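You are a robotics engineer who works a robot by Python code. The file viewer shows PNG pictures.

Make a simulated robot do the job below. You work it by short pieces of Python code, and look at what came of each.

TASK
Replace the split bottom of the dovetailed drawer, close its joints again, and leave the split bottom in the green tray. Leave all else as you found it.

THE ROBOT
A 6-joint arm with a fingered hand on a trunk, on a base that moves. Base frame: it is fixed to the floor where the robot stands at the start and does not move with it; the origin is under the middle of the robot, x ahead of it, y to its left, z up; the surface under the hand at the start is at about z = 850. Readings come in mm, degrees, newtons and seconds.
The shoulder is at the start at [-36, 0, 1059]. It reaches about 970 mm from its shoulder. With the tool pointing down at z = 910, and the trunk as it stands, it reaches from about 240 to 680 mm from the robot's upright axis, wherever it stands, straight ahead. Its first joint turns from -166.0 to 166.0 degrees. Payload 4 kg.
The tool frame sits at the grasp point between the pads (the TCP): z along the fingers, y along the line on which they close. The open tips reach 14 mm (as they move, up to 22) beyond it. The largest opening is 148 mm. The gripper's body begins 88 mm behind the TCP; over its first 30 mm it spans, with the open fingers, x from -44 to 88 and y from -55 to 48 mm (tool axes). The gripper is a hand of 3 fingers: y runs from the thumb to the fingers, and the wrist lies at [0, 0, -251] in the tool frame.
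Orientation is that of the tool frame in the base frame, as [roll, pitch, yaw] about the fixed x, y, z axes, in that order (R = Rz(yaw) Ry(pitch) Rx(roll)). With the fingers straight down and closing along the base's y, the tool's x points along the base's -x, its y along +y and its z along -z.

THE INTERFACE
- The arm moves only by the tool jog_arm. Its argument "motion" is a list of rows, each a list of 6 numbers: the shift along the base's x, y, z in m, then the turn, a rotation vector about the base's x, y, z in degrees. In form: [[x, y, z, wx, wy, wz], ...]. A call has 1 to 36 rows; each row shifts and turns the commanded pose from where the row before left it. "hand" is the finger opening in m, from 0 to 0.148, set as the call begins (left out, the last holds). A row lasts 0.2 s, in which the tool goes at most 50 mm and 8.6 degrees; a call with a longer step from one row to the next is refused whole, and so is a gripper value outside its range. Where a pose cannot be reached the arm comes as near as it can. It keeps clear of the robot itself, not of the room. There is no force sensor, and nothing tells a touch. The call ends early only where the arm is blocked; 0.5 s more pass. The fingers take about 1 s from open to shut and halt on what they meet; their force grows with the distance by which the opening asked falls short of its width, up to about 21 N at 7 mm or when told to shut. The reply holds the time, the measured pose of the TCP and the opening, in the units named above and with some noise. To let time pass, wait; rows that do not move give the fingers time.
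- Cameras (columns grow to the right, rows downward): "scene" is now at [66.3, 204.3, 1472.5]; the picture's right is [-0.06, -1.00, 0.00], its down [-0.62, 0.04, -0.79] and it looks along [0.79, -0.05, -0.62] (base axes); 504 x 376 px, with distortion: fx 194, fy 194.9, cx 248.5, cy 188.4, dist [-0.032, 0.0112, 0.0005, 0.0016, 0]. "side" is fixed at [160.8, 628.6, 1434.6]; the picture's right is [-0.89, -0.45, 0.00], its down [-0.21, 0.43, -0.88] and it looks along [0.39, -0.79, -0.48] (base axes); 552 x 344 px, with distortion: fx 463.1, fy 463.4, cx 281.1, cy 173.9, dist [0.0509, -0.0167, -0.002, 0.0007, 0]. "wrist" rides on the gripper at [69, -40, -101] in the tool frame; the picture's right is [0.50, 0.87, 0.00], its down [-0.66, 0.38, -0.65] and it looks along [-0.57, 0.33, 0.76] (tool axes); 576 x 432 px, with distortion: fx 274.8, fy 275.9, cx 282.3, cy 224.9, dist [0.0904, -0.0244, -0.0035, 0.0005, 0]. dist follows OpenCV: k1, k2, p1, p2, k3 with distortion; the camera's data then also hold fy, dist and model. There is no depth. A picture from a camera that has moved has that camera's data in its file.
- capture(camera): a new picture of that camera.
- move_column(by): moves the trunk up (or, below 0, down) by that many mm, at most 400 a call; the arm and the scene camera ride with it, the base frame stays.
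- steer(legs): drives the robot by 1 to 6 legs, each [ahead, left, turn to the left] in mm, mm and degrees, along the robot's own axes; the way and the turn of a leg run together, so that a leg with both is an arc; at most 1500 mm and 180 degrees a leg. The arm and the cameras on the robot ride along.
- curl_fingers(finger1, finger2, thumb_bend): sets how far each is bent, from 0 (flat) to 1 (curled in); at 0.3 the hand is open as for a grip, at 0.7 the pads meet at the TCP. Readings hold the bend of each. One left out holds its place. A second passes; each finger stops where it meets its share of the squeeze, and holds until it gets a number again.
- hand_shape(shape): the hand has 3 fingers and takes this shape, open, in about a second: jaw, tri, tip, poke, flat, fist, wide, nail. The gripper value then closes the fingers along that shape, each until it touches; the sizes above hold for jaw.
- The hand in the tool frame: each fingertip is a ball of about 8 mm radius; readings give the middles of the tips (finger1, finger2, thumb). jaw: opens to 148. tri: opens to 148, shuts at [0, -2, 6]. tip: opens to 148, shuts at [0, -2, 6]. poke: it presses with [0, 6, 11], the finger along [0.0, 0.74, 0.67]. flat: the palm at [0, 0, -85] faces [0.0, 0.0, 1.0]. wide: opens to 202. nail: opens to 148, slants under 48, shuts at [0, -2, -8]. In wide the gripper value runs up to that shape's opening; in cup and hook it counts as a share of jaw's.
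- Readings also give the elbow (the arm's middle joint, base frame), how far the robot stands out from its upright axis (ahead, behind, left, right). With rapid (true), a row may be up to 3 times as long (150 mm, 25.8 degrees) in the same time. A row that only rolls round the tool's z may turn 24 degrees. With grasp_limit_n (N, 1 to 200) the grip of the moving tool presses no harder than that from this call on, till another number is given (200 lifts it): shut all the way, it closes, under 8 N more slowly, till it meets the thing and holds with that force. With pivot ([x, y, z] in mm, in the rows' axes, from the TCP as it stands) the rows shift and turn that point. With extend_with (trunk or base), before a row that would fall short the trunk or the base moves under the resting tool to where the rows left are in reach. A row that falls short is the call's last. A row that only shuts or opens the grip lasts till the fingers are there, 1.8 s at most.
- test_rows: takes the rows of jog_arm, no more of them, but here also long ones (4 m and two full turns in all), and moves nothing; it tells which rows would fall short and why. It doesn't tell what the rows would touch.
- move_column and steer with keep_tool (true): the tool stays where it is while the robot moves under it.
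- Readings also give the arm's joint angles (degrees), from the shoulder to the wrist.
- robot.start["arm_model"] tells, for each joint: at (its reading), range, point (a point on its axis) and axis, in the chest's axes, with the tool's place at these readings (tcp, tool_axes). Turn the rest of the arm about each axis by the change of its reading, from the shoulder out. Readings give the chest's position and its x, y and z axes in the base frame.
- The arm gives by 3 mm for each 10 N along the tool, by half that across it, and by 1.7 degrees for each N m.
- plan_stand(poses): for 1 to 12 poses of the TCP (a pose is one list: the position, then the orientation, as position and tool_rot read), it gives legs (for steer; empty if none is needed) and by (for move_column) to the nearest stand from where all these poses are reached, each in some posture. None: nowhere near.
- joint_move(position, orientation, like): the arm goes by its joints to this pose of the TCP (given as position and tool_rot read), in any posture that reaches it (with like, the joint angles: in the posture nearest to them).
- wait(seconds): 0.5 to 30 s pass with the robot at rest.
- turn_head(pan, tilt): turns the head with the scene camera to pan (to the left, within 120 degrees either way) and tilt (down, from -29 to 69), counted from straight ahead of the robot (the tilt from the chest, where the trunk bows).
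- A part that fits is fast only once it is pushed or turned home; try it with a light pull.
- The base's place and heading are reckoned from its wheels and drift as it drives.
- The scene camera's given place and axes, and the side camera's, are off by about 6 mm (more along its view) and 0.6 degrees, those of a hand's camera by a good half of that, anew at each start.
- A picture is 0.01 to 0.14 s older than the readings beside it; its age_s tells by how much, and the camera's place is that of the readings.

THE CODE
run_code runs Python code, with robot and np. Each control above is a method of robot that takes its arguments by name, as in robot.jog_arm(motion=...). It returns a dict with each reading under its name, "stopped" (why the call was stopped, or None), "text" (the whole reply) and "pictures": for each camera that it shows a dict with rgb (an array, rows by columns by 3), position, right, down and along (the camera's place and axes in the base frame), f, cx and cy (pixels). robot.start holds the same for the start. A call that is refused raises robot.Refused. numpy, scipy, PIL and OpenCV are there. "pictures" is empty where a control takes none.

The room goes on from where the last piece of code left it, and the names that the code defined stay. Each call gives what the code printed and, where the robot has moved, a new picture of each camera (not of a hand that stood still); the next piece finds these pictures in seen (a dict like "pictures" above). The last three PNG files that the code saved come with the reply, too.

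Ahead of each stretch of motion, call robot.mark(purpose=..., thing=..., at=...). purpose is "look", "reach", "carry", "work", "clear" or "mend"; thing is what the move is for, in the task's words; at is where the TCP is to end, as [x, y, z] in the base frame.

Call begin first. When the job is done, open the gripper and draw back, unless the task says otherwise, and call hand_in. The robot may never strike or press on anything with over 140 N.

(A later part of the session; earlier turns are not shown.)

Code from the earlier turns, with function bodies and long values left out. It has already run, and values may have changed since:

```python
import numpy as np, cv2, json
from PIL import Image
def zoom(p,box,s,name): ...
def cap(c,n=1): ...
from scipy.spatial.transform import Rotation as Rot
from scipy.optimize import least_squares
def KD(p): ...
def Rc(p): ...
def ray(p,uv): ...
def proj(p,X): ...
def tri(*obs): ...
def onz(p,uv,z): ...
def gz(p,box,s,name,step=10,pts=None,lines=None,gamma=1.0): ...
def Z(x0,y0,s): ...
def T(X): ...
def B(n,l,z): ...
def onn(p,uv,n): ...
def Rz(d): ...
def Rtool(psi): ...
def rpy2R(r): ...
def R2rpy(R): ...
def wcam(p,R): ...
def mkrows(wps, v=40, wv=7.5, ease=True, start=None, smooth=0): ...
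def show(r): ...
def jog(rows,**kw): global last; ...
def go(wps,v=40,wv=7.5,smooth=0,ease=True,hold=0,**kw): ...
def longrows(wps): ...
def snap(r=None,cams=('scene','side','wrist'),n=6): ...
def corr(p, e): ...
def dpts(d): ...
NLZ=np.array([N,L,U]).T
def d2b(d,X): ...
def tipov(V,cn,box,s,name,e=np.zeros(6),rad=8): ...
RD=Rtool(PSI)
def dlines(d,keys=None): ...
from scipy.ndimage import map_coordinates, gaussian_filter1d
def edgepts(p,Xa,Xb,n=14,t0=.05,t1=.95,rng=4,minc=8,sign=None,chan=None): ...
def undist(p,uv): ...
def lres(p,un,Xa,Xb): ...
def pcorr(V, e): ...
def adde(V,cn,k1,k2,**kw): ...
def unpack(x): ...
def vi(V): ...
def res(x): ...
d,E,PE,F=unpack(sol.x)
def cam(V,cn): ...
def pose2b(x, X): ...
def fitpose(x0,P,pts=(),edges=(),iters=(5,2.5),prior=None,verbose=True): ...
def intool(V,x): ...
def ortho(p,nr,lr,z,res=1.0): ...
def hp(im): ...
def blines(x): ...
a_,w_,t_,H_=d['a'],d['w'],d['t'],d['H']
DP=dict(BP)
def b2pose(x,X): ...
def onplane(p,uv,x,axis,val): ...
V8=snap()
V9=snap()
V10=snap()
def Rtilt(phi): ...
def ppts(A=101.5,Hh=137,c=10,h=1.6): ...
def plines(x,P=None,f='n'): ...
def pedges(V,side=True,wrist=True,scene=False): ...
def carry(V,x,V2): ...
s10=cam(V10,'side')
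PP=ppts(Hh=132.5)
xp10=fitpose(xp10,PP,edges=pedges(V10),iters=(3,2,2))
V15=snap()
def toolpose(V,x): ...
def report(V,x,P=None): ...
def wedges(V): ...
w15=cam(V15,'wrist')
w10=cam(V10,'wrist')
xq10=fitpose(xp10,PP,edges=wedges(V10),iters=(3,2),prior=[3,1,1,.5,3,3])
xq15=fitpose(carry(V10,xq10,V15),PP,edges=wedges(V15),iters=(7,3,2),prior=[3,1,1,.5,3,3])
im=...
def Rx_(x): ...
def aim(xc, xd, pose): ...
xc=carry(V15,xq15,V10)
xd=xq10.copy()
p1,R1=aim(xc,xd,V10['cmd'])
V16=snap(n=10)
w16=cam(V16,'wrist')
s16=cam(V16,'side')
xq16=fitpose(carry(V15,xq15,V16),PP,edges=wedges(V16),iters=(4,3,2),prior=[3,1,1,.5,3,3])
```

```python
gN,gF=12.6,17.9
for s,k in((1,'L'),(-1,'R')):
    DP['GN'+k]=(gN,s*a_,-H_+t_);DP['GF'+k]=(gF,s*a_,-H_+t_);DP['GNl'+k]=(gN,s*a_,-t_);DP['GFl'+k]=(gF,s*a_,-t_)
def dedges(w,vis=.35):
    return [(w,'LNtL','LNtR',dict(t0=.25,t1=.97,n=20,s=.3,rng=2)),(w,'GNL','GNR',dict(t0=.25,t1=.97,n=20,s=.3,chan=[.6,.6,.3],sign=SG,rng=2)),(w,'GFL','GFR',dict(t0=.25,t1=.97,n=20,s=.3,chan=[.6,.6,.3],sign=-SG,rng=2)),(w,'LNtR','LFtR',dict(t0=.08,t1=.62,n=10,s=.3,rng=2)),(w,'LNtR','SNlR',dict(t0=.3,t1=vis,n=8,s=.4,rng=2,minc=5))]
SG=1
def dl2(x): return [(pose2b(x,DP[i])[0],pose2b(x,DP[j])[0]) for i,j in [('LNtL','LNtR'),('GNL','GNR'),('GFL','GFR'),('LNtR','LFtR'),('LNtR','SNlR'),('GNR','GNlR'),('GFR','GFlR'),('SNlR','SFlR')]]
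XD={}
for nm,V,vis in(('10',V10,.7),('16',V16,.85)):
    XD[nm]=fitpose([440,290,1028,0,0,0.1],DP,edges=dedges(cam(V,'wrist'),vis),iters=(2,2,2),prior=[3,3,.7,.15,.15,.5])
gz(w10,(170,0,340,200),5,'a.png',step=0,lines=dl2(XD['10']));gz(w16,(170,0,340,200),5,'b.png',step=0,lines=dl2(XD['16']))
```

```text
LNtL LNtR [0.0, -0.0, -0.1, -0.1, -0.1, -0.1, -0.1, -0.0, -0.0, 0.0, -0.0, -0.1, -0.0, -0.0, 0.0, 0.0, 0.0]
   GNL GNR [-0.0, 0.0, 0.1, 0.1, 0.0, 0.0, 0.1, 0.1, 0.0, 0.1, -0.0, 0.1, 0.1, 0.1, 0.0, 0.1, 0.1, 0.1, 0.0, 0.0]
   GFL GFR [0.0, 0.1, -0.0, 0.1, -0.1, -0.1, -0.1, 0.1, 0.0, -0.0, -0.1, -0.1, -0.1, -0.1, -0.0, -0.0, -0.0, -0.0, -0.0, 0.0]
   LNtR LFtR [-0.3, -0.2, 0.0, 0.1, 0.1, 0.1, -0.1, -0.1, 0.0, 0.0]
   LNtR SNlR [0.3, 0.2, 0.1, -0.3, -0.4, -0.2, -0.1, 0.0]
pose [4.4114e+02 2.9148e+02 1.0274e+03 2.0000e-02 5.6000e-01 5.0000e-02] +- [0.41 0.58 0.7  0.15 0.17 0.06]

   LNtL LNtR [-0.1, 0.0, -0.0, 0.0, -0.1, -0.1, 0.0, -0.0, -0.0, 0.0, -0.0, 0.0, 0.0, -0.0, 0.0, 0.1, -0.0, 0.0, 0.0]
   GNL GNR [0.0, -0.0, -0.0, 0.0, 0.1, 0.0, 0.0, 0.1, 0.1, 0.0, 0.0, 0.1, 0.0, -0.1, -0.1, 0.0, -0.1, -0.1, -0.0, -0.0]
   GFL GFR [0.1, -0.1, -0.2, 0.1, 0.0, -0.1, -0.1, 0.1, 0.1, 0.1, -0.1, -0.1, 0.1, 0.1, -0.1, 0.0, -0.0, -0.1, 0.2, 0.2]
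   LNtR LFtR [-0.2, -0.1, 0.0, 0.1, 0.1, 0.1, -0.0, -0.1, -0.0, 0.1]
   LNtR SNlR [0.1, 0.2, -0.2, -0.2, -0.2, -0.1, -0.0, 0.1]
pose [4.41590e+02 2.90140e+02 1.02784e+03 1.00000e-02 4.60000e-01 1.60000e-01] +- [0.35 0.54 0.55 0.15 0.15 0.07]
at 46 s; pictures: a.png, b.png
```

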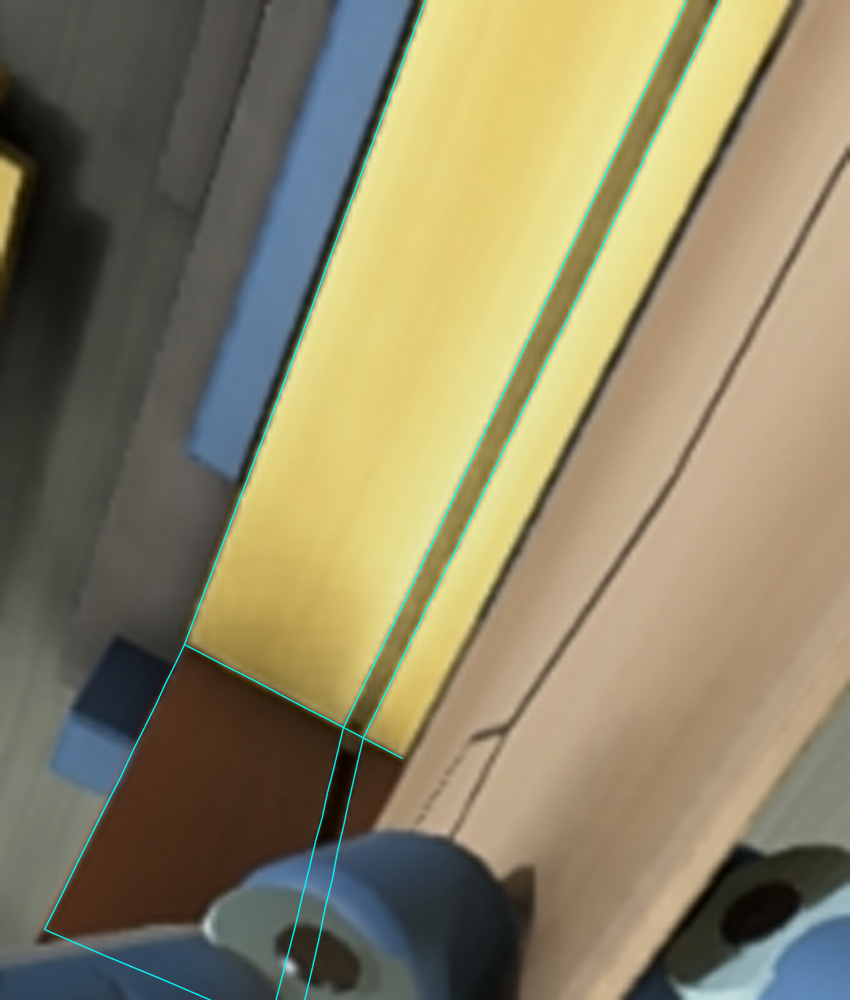

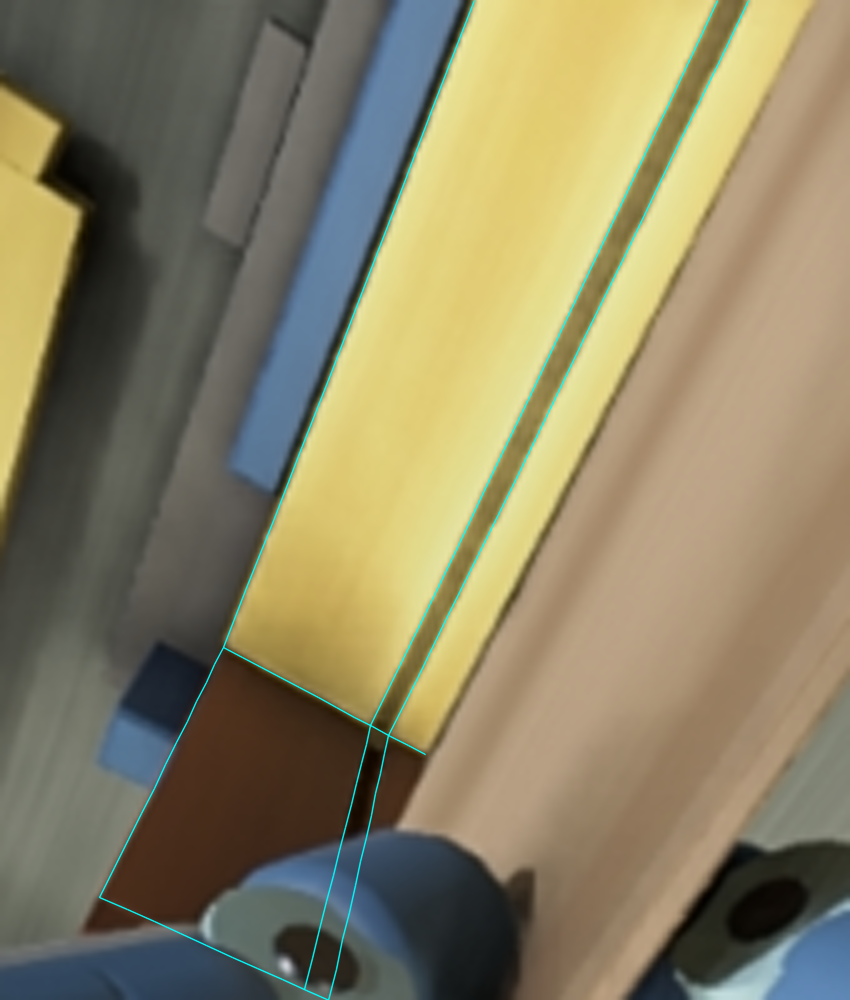

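```python
def strip(p,Xa,Xb,t0,t1,half=7,n=60,s=8):
    im=p['rgb'].astype(float); out=[]
    for t in np.linspace(t0,t1,n):
        X=Xa+(Xb-Xa)*t; q=proj(p,[X,X+(Xb-Xa)*1e-3]); tg=q[1]-q[0]; tg/=np.linalg.norm(tg); nr=np.array([-tg[1],tg[0]]); q=q[0]
        ss=np.arange(-half,half+1e-6,1/s)
        out.append(np.stack([map_coordinates(im[...,ch],[q[1]+ss*nr[1],q[0]+ss*nr[0]],order=3,mode='nearest') for ch in range(3)],1))
    return np.clip(np.array(out),0,255)
def stripim(items,name):
    ims=[]
    for p,x,k1,k2,t0,t1 in items:
        st=strip(p,pose2b(x,PP[k1])[0],pose2b(x,PP[k2])[0],t0,t1,half=6,s=16).astype(np.uint8); st=cv2.resize(st,None,fx=1,fy=8,interpolation=cv2.INTER_LINEAR); m=st.shape[1]//2; st[::6,m]=(0,0,255)
        for k in range(-5,6): st[:8,m+16*k]=(255,0,0)
        ims+=[st,np.zeros((st.shape[0],6,3),np.uint8)]
    Image.fromarray(np.hstack(ims)).save(name)
w9=cam(V9,'wrist'); w8=cam(V8,'wrist')
xq9=carry(V10,xq10,V9)
stripim([(w9,xq9,'BLn','BRn',.15,.76),(w10,xq10,'BLn','BRn',.15,.76),(w15,xq15,'BLn','BRn',.15,.76),(w16,xq16,'BLn','BRn',.15,.76)],'a.png')
stripim([(w9,xq9,'TLf','TRf',.2,1),(w10,xq10,'TLf','TRf',.2,1),(w15,xq15,'TLf','TRf',.2,1),(w16,xq16,'TLf','TRf',.2,1)],'b.png')
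stripim([(s10,xq10,'URn','DRn',0,1),(s16,xq16,'URn','DRn',0,1),(s10,xq10,'ULf','DLf',0,1),(s16,xq16,'ULf','DLf',0,1),(s10,xq10,'BLn','BRn',0,1),(s16,xq16,'BLn','BRn',0,1)],'c.png')
```

```text
at 46 s; pictures: a.png, b.png, c.png
```

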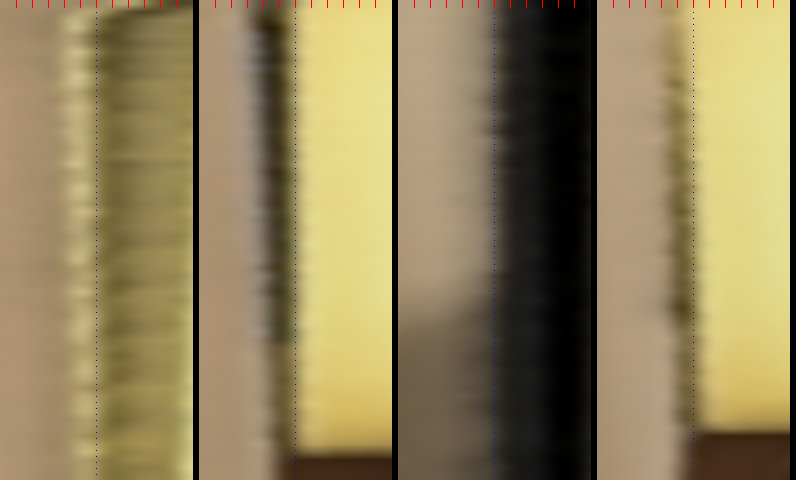

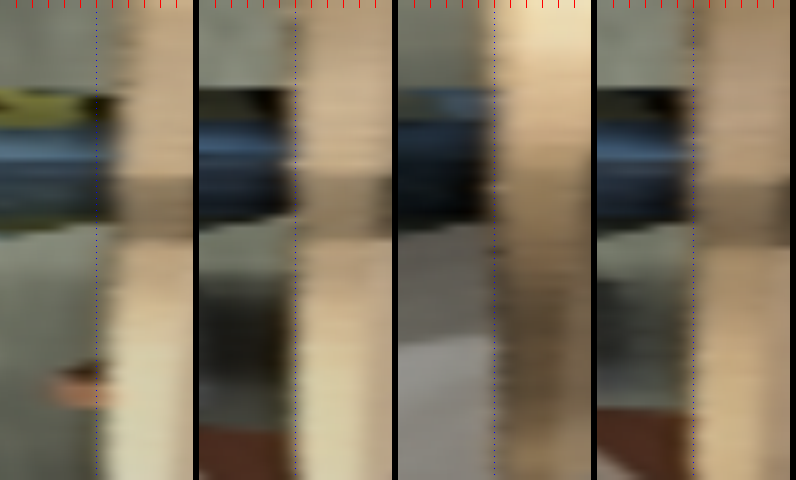

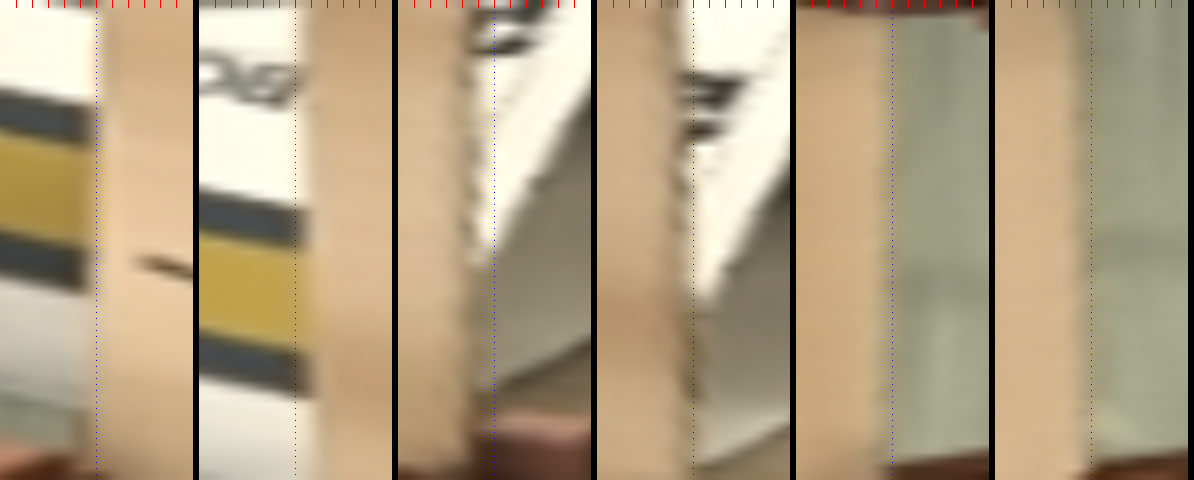

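```python
def matte(p,Xa,Xb,inside,t0,t1,n=16,gam=2.2,din=2.5,dout=2.5,rng=3.5,minc=18):
    # edge between a plain inside colour and what lies just outside; inside = +1/-1 side of the normal
    im=(p['rgb']/255.)**gam; out=[]
    for t in np.linspace(t0,t1,n):
        X=Xa+(Xb-Xa)*t; q=proj(p,[X,X+(Xb-Xa)*1e-3]); tg=q[1]-q[0]; tg/=np.linalg.norm(tg); nr=np.array([-tg[1],tg[0]])*(-inside); q=q[0]
        if not(4<q[0]<im.shape[1]-5 and 4<q[1]<im.shape[0]-5): continue
        s=np.arange(-8,8.01,.1)
        pr=np.mean([np.stack([map_coordinates(im[...,ch],[q[1]+s*nr[1]+k*tg[1],q[0]+s*nr[0]+k*tg[0]],order=1,mode='nearest') for ch in range(3)],1) for k in(-1.5,-.75,0,.75,1.5)],0)
        pg=255*pr**(1/gam); i0=int((8-rng)*10); dv=np.linalg.norm(pg-pg[i0],axis=1); dv[:i0]=0
        js=np.where(dv[:int((8+rng)*10)]>minc)[0]
        if not len(js): continue
        e=s[js[0]]+.3
        for it in range(3):
            f=lambda x:np.array([np.interp(x,s,pr[:,ch]) for ch in range(3)])
            ci,co=f(e-din),f(e+dout); dd=co-ci; al=(pr-ci)@dd/(dd@dd+1e-9)
            k=np.where((s>e-din)&(al>=.5))[0]
            if not len(k): break
            k=k[0]; e=s[k-1]+.1*(.5-al[k-1])/(al[k]-al[k-1]+1e-9)
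        out.append((t,e,q+nr*e))
    return out
def mt(p,x,k1,k2,inside,t0,t1,**kw): return matte(p,pose2b(x,PP[k1])[0],pose2b(x,PP[k2])[0],inside,t0,t1,**kw)
for gam in(1,2.2):
    print('gamma',gam)
    for nm,p,x in(('10',w10,xq10),('15',w15,xq15),('16',w16,xq16)):
        print(nm,'top',[round(e,1) for t,e,q in mt(p,x,'TLf','TRf',1,.24,.97,n=24,gam=gam,din=1.6,dout=1.8,rng=2.2)])
    for nm,p,x in(('9',w9,xq9),('10',w10,xq10),('15',w15,xq15),('16',w16,xq16)):
        print(nm,'bot',[round(e,1) for t,e,q in mt(p,x,'BLn','BRn',-1,.18,.76,n=24,gam=gam,din=1.6,dout=1.0,rng=4.5,minc=15)])
```

```text
gamma 1
10 top [np.float64(-0.9), np.float64(-0.9), np.float64(-0.8), np.float64(-0.1), np.float64(0.3), np.float64(0.3), np.float64(0.0), np.float64(0.1), np.float64(0.1), np.float64(0.1), np.float64(0.2), np.float64(-0.7), np.float64(-0.4), np.float64(-0.5), np.float64(-0.2), np.float64(0.0), np.float64(0.1), np.float64(0.1), np.float64(0.1), np.float64(0.1), np.float64(-0.0), np.float64(0.0), np.float64(-0.0), np.float64(-0.1)]
15 top [np.float64(0.0), np.float64(-0.1), np.float64(0.1), np.float64(0.0), np.float64(-0.4), np.float64(-0.2), np.float64(-0.0), np.float64(0.2), np.float64(0.2), np.float64(0.2), np.float64(0.2), np.float64(-0.4), np.float64(-1.1), np.float64(0.6), np.float64(0.3), np.float64(0.4), np.float64(-0.1), np.float64(-0.1), np.float64(0.0), np.float64(0.0), np.float64(-0.1), np.float64(-0.0), np.float64(0.1), np.float64(0.3)]
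16 top [np.float64(-1.2), np.float64(-1.3), np.float64(-1.2), np.float64(-1.1), np.float64(0.4), np.float64(0.1), np.float64(0.2), np.float64(0.3), np.float64(0.2), np.float64(0.3), np.float64(0.3), np.float64(0.1), np.float64(-1.0), np.float64(-0.6), np.float64(-0.1), np.float64(-0.2), np.float64(-0.1), np.float64(-0.1), np.float64(0.1), np.float64(-0.0), np.float64(-0.0), np.float64(0.0), np.float64(0.1), np.float64(0.1)]
9 bot [np.float64(-2.2), np.float64(-2.2), np.float64(-2.3), np.float64(-2.2), np.float64(-2.2), np.float64(-2.0), np.float64(-2.0), np.float64(-2.1), np.float64(-1.9), np.float64(-2.0), np.float64(-2.0), np.float64(0.2), np.float64(-1.9), np.float64(0.3), np.float64(0.0), np.float64(-1.6), np.float64(0.1), np.float64(-3.8), np.float64(0.3), np.float64(-1.5), np.float64(-1.5), np.float64(-1.6), np.float64(-1.5), np.float64(-3.8)]
10 bot [np.float64(-2.7), np.float64(-2.5), np.float64(-2.5), np.float64(-2.4), np.float64(-2.4), np.float64(-2.3), np.float64(-2.3), np.float64(-2.2), np.float64(-2.1), np.float64(-2.1), np.float64(-2.1), np.float64(-2.0), np.float64(-2.0), np.float64(-1.9), np.float64(-1.9), np.float64(-1.9), np.float64(-1.9), np.float64(-1.9), np.float64(-1.7), np.float64(-1.8), np.float64(-1.6), np.float64(-1.6), np.float64(-1.4), np.float64(-1.4)]
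15 bot [np.float64(-2.2), np.float64(-2.3), np.float64(-2.4), np.float64(-2.6), np.float64(-1.8), np.float64(-1.6), np.float64(-2.4), np.float64(-2.2), np.float64(-1.2), np.float64(-2.3), np.float64(-1.1), np.float64(-1.1), np.float64(-1.2), np.float64(-1.9), np.float64(-1.9), np.float64(-2.4), np.float64(-2.1), np.float64(-2.0), np.float64(-1.4), np.float64(-1.3), np.float64(-1.1), np.float64(-0.4), np.float64(-2.0), np.float64(-2.3)]
16 bot [np.float64(-2.2), np.float64(-2.2), np.float64(-2.0), np.float64(-1.9), np.float64(-1.9), np.float64(-2.0), np.float64(-1.8), np.float64(-1.8), np.float64(-1.7), np.float64(-1.8), np.float64(-1.7), np.float64(-1.7), np.float64(-1.6), np.float64(-1.6), np.float64(-1.7), np.float64(-1.5), np.float64(-1.2), np.float64(-1.3), np.float64(-1.3), np.float64(-1.1), np.float64(-1.2), np.float64(-0.7), np.float64(-0.8), np.float64(-0.9)]
gamma 2.2
10 top [np.float64(-0.9), np.float64(-0.9), np.float64(-0.8), np.float64(-0.3), np.float64(-0.2), np.float64(-0.1), np.float64(-0.2), np.float64(-0.3), np.float64(-0.2), np.float64(-0.3), np.float64(-0.1), np.float64(-0.8), np.float64(-0.4), np.float64(-0.6), np.float64(-0.4), np.float64(-0.2), np.float64(-0.2), np.float64(-0.2), np.float64(-0.2), np.float64(-0.1), np.float64(-0.2), np.float64(-0.2), np.float64(-0.3), np.float64(-0.3)]
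15 top [np.float64(-0.2), np.float64(-0.3), np.float64(-0.2), np.float64(-0.2), np.float64(-0.6), np.float64(-0.5), np.float64(-0.4), np.float64(-0.2), np.float64(-0.3), np.float64(-0.3), np.float64(-0.3), np.float64(-0.5), np.float64(-1.1), np.float64(-1.3), np.float64(0.3), np.float64(0.4), np.float64(-0.0), np.float64(-0.0), np.float64(0.2), np.float64(0.1), np.float64(0.0), np.float64(0.1), np.float64(0.2), np.float64(0.4)]
16 top [np.float64(-1.2), np.float64(-1.3), np.float64(-1.2), np.float64(-1.1), np.float64(-0.2), np.float64(-0.3), np.float64(-0.1), np.float64(-0.0), np.float64(-0.2), np.float64(-0.1), np.float64(-0.0), np.float64(0.1), np.float64(-1.0), np.float64(-0.7), np.float64(-0.3), np.float64(-0.4), np.float64(-0.3), np.float64(-0.3), np.float64(-0.1), np.float64(-0.2), np.float64(-0.2), np.float64(-0.2), np.float64(-0.1), np.float64(-0.1)]
9 bot [np.float64(-2.2), np.float64(-2.2), np.float64(-2.3), np.float64(-2.2), np.float64(-2.2), np.float64(-2.0), np.float64(-1.9), np.float64(-2.0), np.float64(-1.9), np.float64(-2.0), np.float64(-2.0), np.float64(0.2), np.float64(-1.9), np.float64(0.2), np.float64(-1.8), np.float64(-1.6), np.float64(-1.7), np.float64(-1.5), np.float64(0.3), np.float64(-1.5), np.float64(-1.5), np.float64(-1.7), np.float64(-1.5), np.float64(-3.9)]
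10 bot [np.float64(-2.9), np.float64(-2.8), np.float64(-2.8), np.float64(-2.6), np.float64(-2.6), np.float64(-2.5), np.float64(-2.5), np.float64(-2.4), np.float64(-2.3), np.float64(-2.3), np.float64(-2.2), np.float64(-2.2), np.float64(-2.1), np.float64(-2.0), np.float64(-2.0), np.float64(-2.0), np.float64(-2.0), np.float64(-1.9), np.float64(-1.8), np.float64(-1.9), np.float64(-1.7), np.float64(-1.7), np.float64(-1.5), np.float64(-1.5)]
15 bot [np.float64(-2.4), np.float64(-2.5), np.float64(-2.6), np.float64(-2.7), np.float64(-2.0), np.float64(-1.9), np.float64(-2.6), np.float64(-2.3), np.float64(-1.5), np.float64(-2.5), np.float64(-1.4), np.float64(-1.5), np.float64(-1.6), np.float64(-2.1), np.float64(-2.2), np.float64(-2.6), np.float64(-2.3), np.float64(-2.2), np.float64(-1.8), np.float64(-1.6), np.float64(-1.6), np.float64(-0.8), np.float64(-2.2), np.float64(-2.3)]
16 bot [np.float64(-0.4), np.float64(-2.3), np.float64(-2.1), np.float64(-2.0), np.float64(-2.0), np.float64(-2.1), np.float64(-1.9), np.float64(-1.9), np.float64(-1.8), np.float64(-1.8), np.float64(-1.7), np.float64(-1.7), np.float64(-1.7), np.float64(-1.6), np.float64(-1.8), np.float64(-1.6), np.float64(-1.3), np.float64(-1.4), np.float64(-1.3), np.float64(-1.2), np.float64(-1.3), np.float64(-0.9), np.float64(-0.9), np.float64(-1.1)]
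at 46 s; pictures: none, as the robot has not moved
```

```python
np.set_printoptions(linewidth=200,suppress=True)
xs=carry(V15,xq15,V16)
for t0,t1 in((.2,.3),(.45,.55),(.68,.75)):
    print('t',t0,t1,'offsets -6..4')
    for nm,V in(('9',V9),('10',V10),('15',V15),('16',V16)):
        p=dict(w15); p['rgb']=V['wrist']['rgb']
        st=strip(p,pose2b(xq15,PP['BLn'])[0],pose2b(xq15,PP['BRn'])[0],t0,t1,half=9,n=20,s=1).mean(0)
        print(nm,' '.join('%3d,%3d,%3d'%tuple(c_) for c_ in st[4:17]))
im=np.hstack([cv2.resize(V['wrist']['rgb'][0:180,235:345],None,fx=3.4,fy=3.4,interpolation=cv2.INTER_CUBIC) for V in(V10,V15,V16)]); Image.fromarray(im).save('a.png')
```

```text
t 0.2 0.3 offsets -6..4
9 183,157,125 181,154,121 178,150,118 177,149,117 174,147,114 170,144,112 166,142,109 166,145,106 191,173,125 174,158,107 123,108, 60 113, 99, 54 131,115, 71
10 180,153,121 178,150,118 177,149,116 176,148,116 175,147,115 174,148,117 172,150,124 154,139,123  89, 80, 68  62, 54, 28 160,147, 94 227,211,136 232,216,133
15 184,162,133 182,161,132 175,155,127 164,146,120 146,131,109  99, 89, 74  43, 38, 31  27, 26, 23  14, 14, 13   4,  4,  2   4,  3,  1  19, 18, 13  61, 58, 51
16 183,159,129 185,160,131 183,159,130 183,159,129 178,154,121 153,132, 88 183,164,101 227,210,134 230,215,134 231,218,137 231,219,140 231,221,143 231,223,147
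t 0.45 0.55 offsets -6..4
9 183,159,128 180,154,123 177,151,119 173,147,115 172,146,114 169,143,111 164,139,106 161,139,101 180,161,115 177,161,110 131,116, 66 123,108, 60 140,123, 75
10 179,154,124 176,151,119 173,147,115 171,145,113 172,146,114 170,144,113 167,143,115 160,142,120 116,105, 88  74, 65, 37 163,153, 99 225,212,138 227,213,130
15 167,145,116 167,146,118 161,142,115 148,131,107 129,115, 95  86, 77, 65  40, 36, 30  29, 28, 26  16, 16, 16   3,  2,  1   3,  2,  0  25, 24, 20  57, 55, 49
16 175,150,120 178,154,124 177,154,125 175,152,124 159,139,110 109, 92, 55 155,142, 86 222,209,136 225,212,131 225,213,131 225,215,135 226,218,140 226,220,146
t 0.68 0.75 offsets -6..4
9 173,151,122 164,141,112 177,152,122 176,151,119 172,146,114 169,144,112 163,139,106 159,136,100 170,150,106 173,155,103 141,124, 68 139,122, 66 149,131, 75
10 163,141,115 161,139,112 173,149,121 170,146,116 168,143,112 167,143,112 166,143,113 171,148,120 144,124, 98  87, 68, 41 108, 87, 51 131,107, 63 126,102, 55
15 108, 92, 70 109, 94, 72 107, 92, 72  98, 85, 67  87, 77, 63  62, 56, 47  33, 31, 27  27, 27, 25  17, 17, 16   3,  3,  2   5,  4,  2  31, 29, 25  53, 51, 45
16 168,144,114 172,148,119 175,152,123 178,156,128 171,150,124 114, 93, 69  89, 67, 40 105, 81, 48 106, 81, 45 104, 79, 43 102, 78, 42 100, 77, 42  98, 77, 43
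at 46 s; pictures: a.png
```

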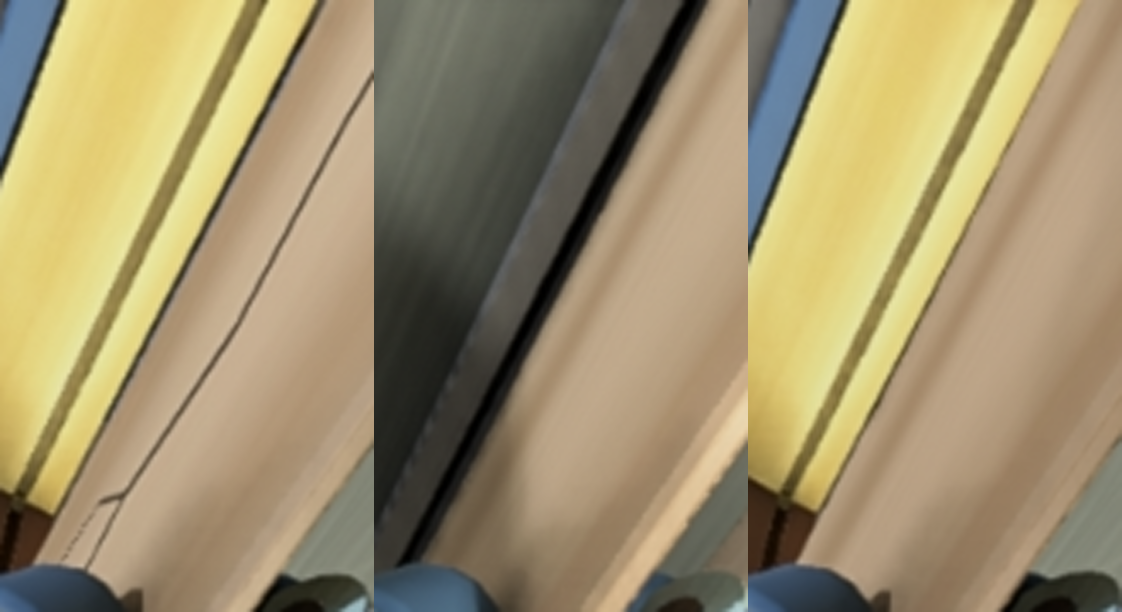

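```python
def pseudo(p,x,k1,k2,lst):
    Xa,Xb=pose2b(x,PP[k1])[0],pose2b(x,PP[k2])[0]; out=[]
    for t,e in lst:
        X=Xa+(Xb-Xa)*t; q=proj(p,[X,X+(Xb-Xa)*1e-3]); tg=q[1]-q[0]; tg/=np.linalg.norm(tg); out.append(q[0]+np.array([-tg[1],tg[0]])*e)
    return np.array(out)
def fit2(x0,P,eo,pts=(),prior=None):
    eo=[(p,k1,k2,undist(p,q),s) for p,k1,k2,q,s in eo]
    def f(y):
        r=[]
        for p,k,uv,s in pts: r+=list((proj(p,pose2b(y,P[k]))[0]-uv)/s)
        for p,k1,k2,un,s in eo: r+=list(lres(p,un,pose2b(y,P[k1])[0],pose2b(y,P[k2])[0])/s)
        if prior is not None: r+=list((y-np.array(x0))/prior)
        return np.array(r)
    s=least_squares(f,x0,loss='soft_l1'); x=s.x
    for p,k1,k2,un,sg in eo: print('  ',k1,k2,lres(p,un,pose2b(x,P[k1])[0],pose2b(x,P[k2])[0]).round(1).tolist())
    print('pose',x.round(2),'+-',np.sqrt(np.diag(np.linalg.pinv(s.jac.T@s.jac))).round(2)); return x
def ep(p,x,k1,k2,P=None,**kw): P=P or PP; return edgepts(p,pose2b(x,P[k1])[0],pose2b(x,P[k2])[0],**kw)
def rel(x,xd): return {k:b2pose(xd,pose2b(x,(np.array(PP[k+'n'])+PP[k+'f'])/2)[0]).round(1).tolist() for k in('TL','TR','DL','DR')}
RES={}
for nm,V,x,bo in(('10',V10,xq10,[(.2,2.0),(.35,2.35),(.5,2.6),(.62,2.9),(.72,3.2)]),('16',V16,xs,[(t,-.2) for t in(.2,.35,.5,.62,.72)])):
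    w=cam(V,'wrist'); s=cam(V,'side'); sc_=cam(V,'scene')
    top=np.array([q for t,e,q in mt(w,x,'TLf','TRf',1,.36,.56,n=8,din=1.6,dout=1.8,rng=2.5)+mt(w,x,'TLf','TRf',1,.72,.97,n=8,din=1.6,dout=1.8,rng=2.5)])
    eo=[(w,'BLn','BRn',pseudo(w15,xq15,'BLn','BRn',bo),.2),(w,'TLf','TRf',top,.4),(w,'URn','DRn',ep(w,x,'URn','DRn',t0=.03,t1=.4,n=6,rng=2),.5)]
    print(nm,'wrist only'); xw=fit2(x,PP,eo,prior=[3,2,1.5,1,3,3]); print(rel(xw,XD[nm]))
    es=[(s,'URn','DRn',ep(s,x,'URn','DRn',t0=.05,t1=.9,n=10,rng=2.5),.4),(s,'ULf','DLf',ep(s,x,'ULf','DLf',t0=.05,t1=.9,n=10,rng=2.5,chan=[1,0,-1],sign=-1,minc=5),.6),(s,'BLn','BRn',ep(s,x,'BLn','BRn',t0=.15,t1=.9,n=10,rng=2.5),.3)]
    RES[nm]=(xw,eo,es)
    for p,k1,k2,q,sg in es: print('   side',k1,k2,lres(p,undist(p,q),pose2b(xw,PP[k1])[0],pose2b(xw,PP[k2])[0]).round(1))
im=np.hstack([cv2.resize(V['scene']['rgb'][160:255,222:314],None,fx=7,fy=7,interpolation=cv2.INTER_CUBIC) for V in(V10,V16)]); Image.fromarray(im).save('a.png')
```

```text
10 wrist only
   BLn BRn [-0.0, -0.0, -0.1, 0.0, 0.2]
   TLf TRf [-0.0, 0.1, 0.2, 0.2, -0.2, -0.1, 0.2, -0.3, -0.0, 0.0, -0.0, -0.0, -0.0, -0.1, -0.0, 0.0]
   URn DRn [0.1, 0.1, -0.1, 0.0, 0.0, 0.0]
pose [ 455.26  292.41 1143.2     0.16   -0.46   -0.09] +- [0.44 1.9  1.15 0.45 0.14 0.15]
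{'TL': [13.2, 92.6, 116.2], 'TR': [12.8, -90.4, 115.7], 'DL': [15.4, 102.9, -6.3], 'DR': [14.9, -100.1, -6.8]}
   side URn DRn [-0.  -0.  -0.3  0.  -0.2 -0.4 -0.2 -0.6 -0.2 -0.1]
   side ULf DLf [-1.9 -1.5 -1.6 -1.9 -1.5 -2.1 -1.6 -1.6 -1.7 -2. ]
   side BLn BRn [-0.3 -0.2 -0.3 -0.4 -0.3 -0.2 -0.1 -0.2 -0.5 -0.4]
16 wrist only
   BLn BRn [-0.1, -0.0, 0.0, 0.1, 0.1]
   TLf TRf [-0.0, -0.0, 0.1, 0.3, 0.2, 0.1, -0.4, -0.2, 0.2, 0.0, -0.1, 0.1, -0.1, 0.0, -0.1, -0.1]
   URn DRn [-0.1, -0.1, 0.0, 0.1, 0.1, 0.2]
pose [ 453.41  294.59 1166.55   -0.44   -0.26    0.46] +- [0.43 2.   1.19 0.47 0.13 0.15]
{'TL': [10.2, 96.1, 138.1], 'TR': [11.1, -86.9, 139.5], 'DL': [11.7, 105.1, 15.5], 'DR': [12.7, -97.9, 17.1]}
   side URn DRn [ 0.2 -0.4  0.5  0.5 -0.5  0.7  0.9  0.5  1.1  1.2]
   side ULf DLf [-1.  -1.3 -1.  -1.2 -1.1 -0.2 -0.7 -0.1 -0.4 -0. ]
   side BLn BRn [-1.4 -1.4 -1.2 -1.1 -1.  -0.9 -0.8 -0.6 -0.5 -0.7]
at 46 s; pictures: a.png
```

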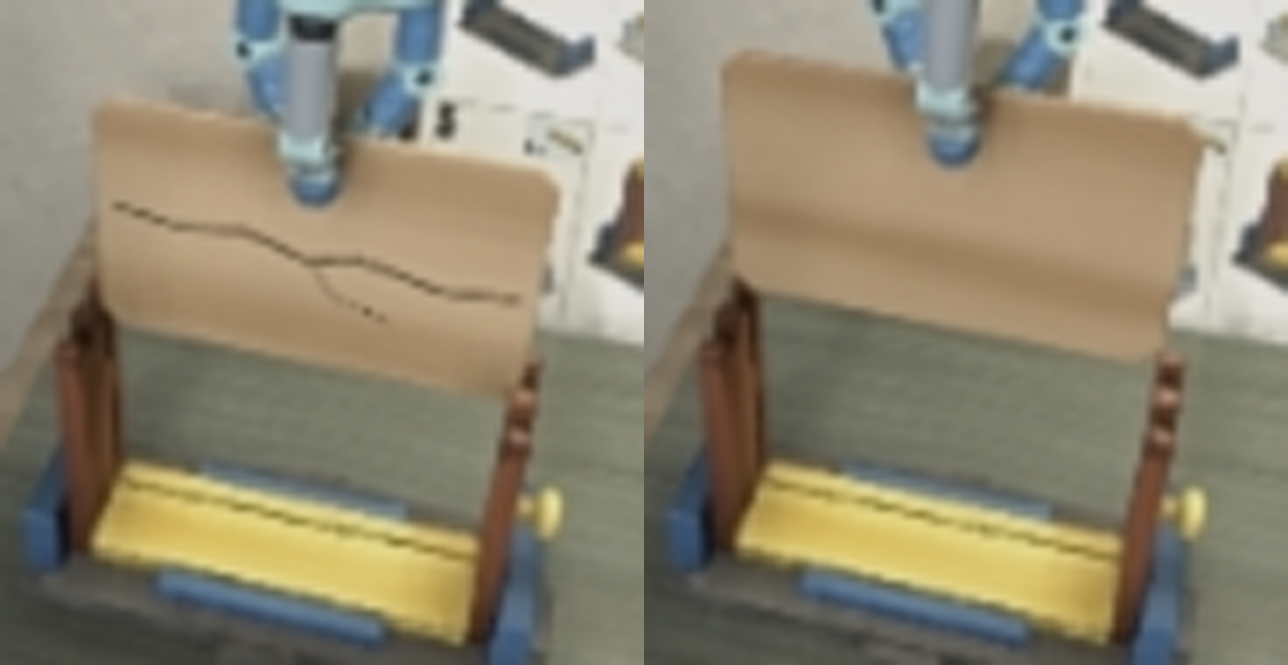

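```python
def allobs(V,x,bo):
    w=cam(V,'wrist'); s=cam(V,'side'); sc_=cam(V,'scene')
    top=np.array([q for t,e,q in mt(w,x,'TLf','TRf',1,.36,.56,n=8,din=1.6,dout=1.8,rng=2.5)+mt(w,x,'TLf','TRf',1,.72,.97,n=8,din=1.6,dout=1.8,rng=2.5)])
    O={'wb':(w,'BLn','BRn',bo,.2),'wt':(w,'TLf','TRf',top,.5),'wr':(w,'URn','DRn',ep(w,x,'URn','DRn',t0=.03,t1=.4,n=6,rng=2),.6),
     'sr':(s,'URn','DRn',ep(s,x,'URn','DRn',t0=.05,t1=.85,n=10,rng=2.5),.5),'sl':(s,'ULf','DLf',ep(s,x,'ULf','DLf',t0=.05,t1=.9,n=10,rng=3,chan=[1,0,-1],sign=-1,minc=5),.6),'sb':(s,'BLn','BRn',ep(s,x,'BLn','BRn',t0=.15,t1=.9,n=10,rng=2.5),.3),
     'cl':(sc_,'ULn','DLn',ep(sc_,x,'ULn','DLn',t0=.05,t1=.6,n=8,rng=2.5,chan=[1,0,-1],sign=-1,minc=3),.4),'cr':(sc_,'URn','DRn',ep(sc_,x,'URn','DRn',t0=.05,t1=.7,n=8,rng=2.5,chan=[1,0,-1],sign=1,minc=3),.4),'cb':(sc_,'BLn','BRn',ep(sc_,x,'BLn','BRn',t0=.1,t1=.9,n=12,rng=2.5,chan=[1,-1,0],sign=-1,minc=2),.4)}
    return O
def fit3(x0,O,bias=None,prior=(3,3,3,1,2,2)):
    U_={k:undist(o[0],o[3]) for k,o in O.items() if len(o[3])}
    def rr(y): return {k:lres(O[k][0],un,pose2b(y,PP[O[k][1]])[0],pose2b(y,PP[O[k][2]])[0])-(bias or {}).get(k,0) for k,un in U_.items()}
    s=least_squares(lambda y:np.r_[np.concatenate([v/O[k][4] for k,v in rr(y).items()]),(y-x0)/prior],x0,loss='soft_l1')
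    R_=rr(s.x)
    for k,v in R_.items(): print('  ',k,v.round(1))
    print('pose',s.x.round(2),'+-',np.sqrt(np.diag(np.linalg.pinv(s.jac.T@s.jac))).round(2))
    return s.x,{k:np.median(v) for k,v in R_.items()}
bo10=pseudo(w15,xq15,'BLn','BRn',[(.2,2.0),(.35,2.35),(.5,2.6),(.62,2.9),(.72,3.2)]); bo16=pseudo(w15,xq15,'BLn','BRn',[(t,-.2) for t in(.2,.35,.5,.62,.72)])
xr10,bias=fit3(RES['10'][0],allobs(V10,RES['10'][0],bo10)); print(rel(xr10,XD['10']))
xr16,_=fit3(RES['16'][0],allobs(V16,RES['16'][0],bo16),bias); print(rel(xr16,XD['16']),rel(xr16,XD['10']))
```

```text
wb [-0.2 -0.   0.   0.2  0.4]
   wt [ 0.1 -0.   0.1  0.  -0.2  0.   0.1 -0.   0.1  0.1  0.1  0.1  0.1  0.1  0.1  0.2]
   wr [0.3 0.3 0.1 0.2 0.2 0.1]
   sr [1.  0.9 0.4 0.9 0.7 0.6 0.3 0.2 0.2 0.4]
   sl [-0.1  0.2  0.1 -0.1 -0.  -0.5 -0.2 -0.1 -0.4 -0.7]
   sb [-0.1  0.  -0.1 -0.3 -0.1 -0.   0.  -0.2 -0.4 -0.3]
   cl [-0.9 -0.8 -0.7 -0.6 -0.6 -0.5 -0.3  0.3]
   cr [ 0.1  0.   0.   0.1  0.1 -0.2 -0.3 -0.4]
   cb [0.  0.2 0.3 0.2 0.2 0.2 0.3 0.2 0.1 0.1 0.2 0.2]
pose [ 455.11  289.91 1143.46    0.46   -0.53    0.11] +- [0.11 0.33 0.24 0.22 0.05 0.08]
{'TL': [12.7, 90.1, 116.9], 'TR': [13.0, -92.9, 115.5], 'DL': [15.0, 101.1, -5.5], 'DR': [15.3, -101.9, -7.1]}
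   wb [-0.3 -0.1  0.1  0.2  0.2]
   wt [ 0.2 -0.   0.2  0.2  0.1 -0.1 -0.1 -0.1  0.2  0.1 -0.1  0.  -0.1 -0.1 -0.1 -0.1]
   wr [0.2 0.  0.1 0.1 0.  0.1]
   sr [ 0.1 -0.2  0.5  0.2  0.4  0.2  0.3  0.4  0.1 -1.4]
   sl [ 0.1 -0.3 -0.2 -0.5 -0.3  0.3 -0.3  0.2 -0.2  0. ]
   sb [-0.1 -0.2 -0.1 -0.1 -0.1 -0.1 -0.1  0.   0.  -0.2]
   cl [ 0.   0.  -0.1 -0.1  0.   0.1  0.1  0.1]
   cr [ 0.   0.1  0.  -0.1 -0.3 -0.4 -0.1  0. ]
   cb [0.1 0.2 0.1 0.3 0.3 0.3 0.2 0.2 0.3 0.4 0.3 0.3]
pose [ 452.87  293.5  1168.23    0.3    -0.43    0.69] +- [0.1  0.3  0.22 0.21 0.05 0.08]
{'TL': [9.3, 95.0, 140.9], 'TR': [11.0, -88.0, 140.0], 'DL': [11.1, 105.6, 18.5], 'DR': [13.0, -97.4, 17.5]} {'TL': [9.3, 93.7, 141.4], 'TR': [11.4, -89.3, 140.5], 'DL': [11.3, 104.3, 19.0], 'DR': [13.6, -98.7, 18.0]}
at 46 s; pictures: none, as the robot has not moved
```

```python
xd=xr16.copy(); xd[0]+=2.95; xd[1]-=3.6; xd[5]-=.58
p2,R2=aim(xr16,xd,V16['cmd'])
rows=mkrows([(p2-[0,0,4],R2)],v=4,ease=False)+[[0,0,-z/1000,0,0,0] for z in(5,5,4,1.5)]
r=jog(rows)
V17=snap(n=10)
x17=carry(V16,xr16,V17); w17=cam(V17,'wrist')
XD['17']=fitpose([441,290.5,1028,0,0,0.1],DP,edges=dedges(w17,.7),iters=(2,2,2),prior=[3,3,.7,.15,.15,.5])
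for t0,t1 in((.2,.3),(.45,.55),(.68,.75)):
    for nm,V in(('16',V16),('17',V17)):
        p=dict(w15); p['rgb']=V['wrist']['rgb']
        st=strip(p,pose2b(xq15,PP['BLn'])[0],pose2b(xq15,PP['BRn'])[0],t0,t1,half=9,n=20,s=1).mean(0)
        print(nm,' '.join('%3d,%3d,%3d'%tuple(c_) for c_ in st[5:14]))
xr17,_=fit3(x17,allobs(V17,x17,bo16),bias); print(rel(xr17,XD['17']),rel(xr17,XD['10']))
im=np.hstack([cv2.resize(V['side']['rgb'][170:265,140:295],None,fx=4.4,fy=4.4,interpolation=cv2.INTER_CUBIC) for V in(V10,V17)]); Image.fromarray(im).save('a.png')
```

```text
t 47.3 stopped None | pos [ 532.1  118.9 1133.7] nlz [ 462.4  288.9 1133.7] cmd [ 460.6  287.1 1133. ] | rot err(nlz) [-0.2 -0.1  0.1] | grip 5.8
  tips [[6.6, 3.9, 4.0], [-3.6, 3.7, 3.8], [-0.5, -10.8, 5.8]] bend [0.71, 0.71, 0.68] joints [-12.7, 23.2, 0.0, 57.9, -0.9, 89.6, 33.4] base [-2.3, -1.6, 0.1] chest [-65.3, -0.4, 1063.7]

   LNtL LNtR [-0.0, -0.0, -0.0, -0.0, -0.1, -0.0, -0.1, -0.1, -0.1, -0.0, -0.1, -0.0, 0.0, -0.0, 0.0, 0.1, -0.0, 0.1]
   GNL GNR [0.1, -0.0, 0.0, 0.1, 0.0, 0.0, -0.0, 0.1, 0.1, -0.0, -0.1, 0.1, 0.1, 0.0, 0.1, -0.0, -0.0, 0.0, 0.2, 0.1]
   GFL GFR [-0.1, 0.1, 0.0, -0.0, -0.0, -0.1, 0.1, 0.1, 0.1, 0.1, 0.1, 0.1, -0.0, -0.1, -0.0, -0.1, -0.1, -0.1, -0.1, 0.0]
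   LNtR LFtR [-0.3, -0.2, 0.0, 0.2, 0.1, 0.0, 0.0, -0.0, -0.1, 0.0]
   LNtR SNlR [0.1, 0.3, 0.2, -0.3, -0.1, -0.2, -0.0, -0.1]
pose [ 441.06  290.34 1027.55    0.      0.53    0.08] +- [0.41 0.56 0.63 0.15 0.17 0.06]
16 185,160,131 183,159,130 183,159,129 178,154,121 153,132, 88 183,164,101 227,210,134 230,215,134 231,218,137
17 176,153,124 177,153,125 176,153,125 174,152,125 165,148,127 133,123,113  68, 63, 53  71, 64, 35 174,160,104
16 178,154,124 177,154,125 175,152,124 159,139,110 109, 92, 55 155,142, 86 222,209,136 225,212,131 225,213,131
17 169,145,116 172,149,120 172,149,121 170,149,124 159,144,126 109,100, 87  66, 60, 36 149,140, 91 216,203,132
16 172,148,119 175,152,123 178,156,128 171,150,124 114, 93, 69  89, 67, 40 105, 81, 48 106, 81, 45 104, 79, 43
17 162,139,110 166,143,115 168,146,118 171,150,124 158,140,116 101, 85, 61  92, 75, 43 130,109, 66 138,115, 64
   wb [-0. -0. -0. -0. -0.]
   wt [ 0.3 -0.1  0.  -0.5 -1.2 -4.4 -2.5 -2.6  1.5  1.4  1.4  1.4  1.3]
   sr [-1.7  0.4  0.3  0.   0.4  0.3 -0.   0.2  0.1  0.1]
   sl [-0.2 -0.5 -0.3 -0.1  0.  -0.6 -0.3 -0.3 -0.5 -0.5]
   sb [-0.   0.1 -0.  -0.1 -0.   0.   0.  -0.1 -0.  -0.4]
   cl [-0.   0.1  0.2  0.3  0.3  0.2  0.2  0.6]
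   cr [ 0.2  0.1  0.   0.1  0.1  0.  -0.2 -0.2]
   cb [0.2 0.3 0.2 0.2 0.2 0.2 0.3 0.4 0.1 0.  0.1 0.2]
pose [ 458.23  289.62 1148.59    0.58    0.07   -0.1 ] +- [0.14 0.33 0.23 0.24 0.06 0.1 ]
{'TL': [16.3, 91.0, 122.1], 'TR': [15.8, -92.0, 120.3], 'DL': [17.3, 102.2, -0.3], 'DR': [16.7, -100.8, -2.3]} {'TL': [16.1, 89.9, 122.3], 'TR': [15.7, -93.1, 120.5], 'DL': [17.2, 101.1, -0.1], 'DR': [16.7, -101.9, -2.1]}
at 47 s; pictures: scene, wrist, side, a.png
```

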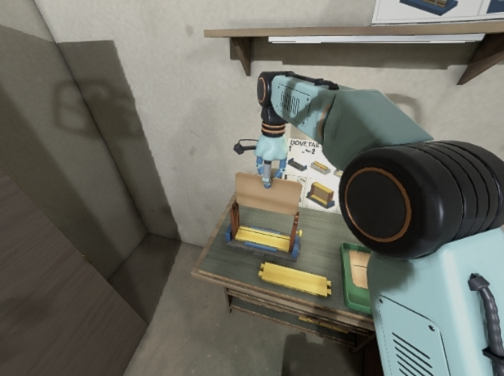

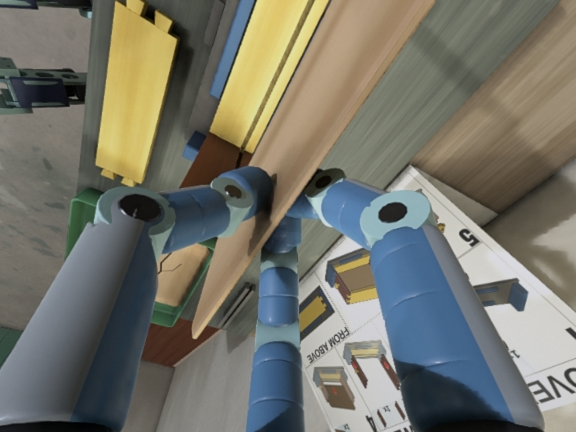

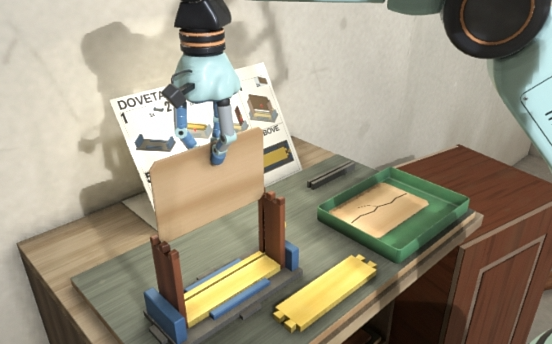

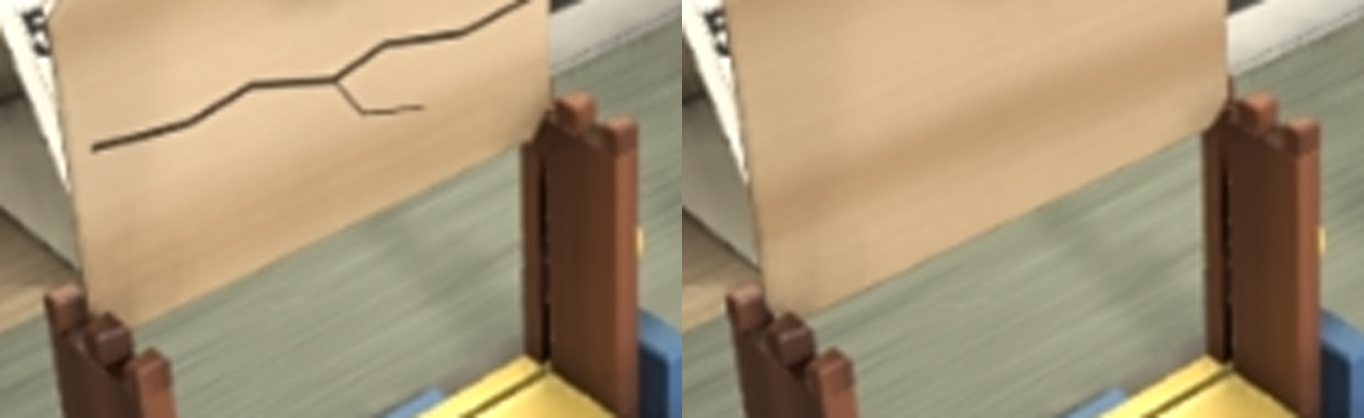

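```python
bo17=pseudo(w15,xq15,'BLn','BRn',[(.2,1.2),(.35,1.05),(.5,.9),(.62,.75),(.72,.6)])
x17b=carry(V16,RES['16'][0],V17)
xr17,_=fit3(x17b,allobs(V17,x17b,bo17),bias); print(rel(xr17,XD['17']),rel(xr17,XD['10']))
xr17,_=fit3(xr17,allobs(V17,xr17,bo17),bias); print(rel(xr17,XD['17']),rel(xr17,XD['10']))
def at(p,V): q=dict(p); q['rgb']=V['wrist']['rgb']; return q
stripim([(at(w15,V),xq15,'TLf','TRf',.2,1) for V in(V15,V16,V17)]+[(at(w15,V),xq15,'URn','DRn',0,.6) for V in(V15,V16,V17)],'a.png')
stripim([(at(w15,V),xq15,'BLn','BRn',.15,.76) for V in(V15,V16,V17,V10)],'b.png')
```

```text
wb [ 0.1  0.1  0.  -0.  -0.1]
   wt [-0.1  0.2 -0.  -0.4 -5.7 -0.5 -5.4 -2.8  1.5  1.4  1.3  1.2  1.1  1.1]
   sr [-1.5  0.5  0.4  0.2  0.5  0.4  0.   0.3  0.1  0.2]
   sl [-0.1 -0.3 -0.5  0.1 -0.1 -0.6 -0.3 -0.4 -0.5]
   sb [ 0.1  0.2  0.  -0.1 -0.  -0.  -0.  -0.2 -0.1 -0.6]
   cl [-0.1  0.1  0.1  0.2  0.1  0.   0.1  0.6]
   cr [ 0.2  0.1 -0.  -0.   0.  -0.1 -0.3 -0.3]
   cb [ 0.3  0.3  0.2  0.2  0.1  0.2  0.3  0.4  0.  -0.  -0.   0.1]
pose [ 457.91  289.6  1149.22    0.82    0.29   -0.04] +- [0.13 0.34 0.24 0.26 0.05 0.11]
{'TL': [15.9, 90.9, 123.1], 'TR': [15.5, -92.0, 120.5], 'DL': [16.4, 102.7, 0.8], 'DR': [16.0, -100.3, -2.1]} {'TL': [15.7, 89.8, 123.3], 'TR': [15.5, -93.1, 120.7], 'DL': [16.3, 101.6, 0.9], 'DR': [16.0, -101.4, -1.9]}
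   wb [-0.2 -0.   0.1  0.1  0.1]
   wt [ 0.1  0.1  0.   0.2  0.1  0.2  0.  -1.3  0.1  0.1 -0.1  0.   0.   0.   0.   0.1]
   wr [0.2 0.2 0.2 0.  0.  0. ]
   sr [-1.5  0.6  0.5  0.3  0.5  0.4 -0.   0.4  0.1  0.1]
   sl [ 0.2 -0.1 -0.   0.   0.3 -0.4 -0.  -0.1 -0.3 -0.3]
   sb [-0.2 -0.  -0.1 -0.2 -0.  -0.   0.  -0.1  0.  -0.4]
   cl [-0.3 -0.1 -0.1  0.  -0.  -0.1 -0.   0.3]
   cr [ 0.1  0.  -0.1 -0.1 -0.  -0.1 -0.3 -0.3]
   cb [0.1 0.2 0.2 0.1 0.1 0.2 0.2 0.3 0.2 0.  0.  0.2]
pose [ 456.9   289.88 1149.17    0.66   -0.17    0.17] +- [0.1  0.3  0.22 0.21 0.05 0.08]
{'TL': [14.5, 91.2, 122.8], 'TR': [14.9, -91.8, 120.7], 'DL': [16.0, 102.6, 0.5], 'DR': [16.4, -100.4, -1.9]} {'TL': [14.4, 90.1, 123.0], 'TR': [14.8, -92.9, 120.9], 'DL': [15.9, 101.5, 0.6], 'DR': [16.4, -101.5, -1.7]}
at 47 s; pictures: a.png, b.png
```

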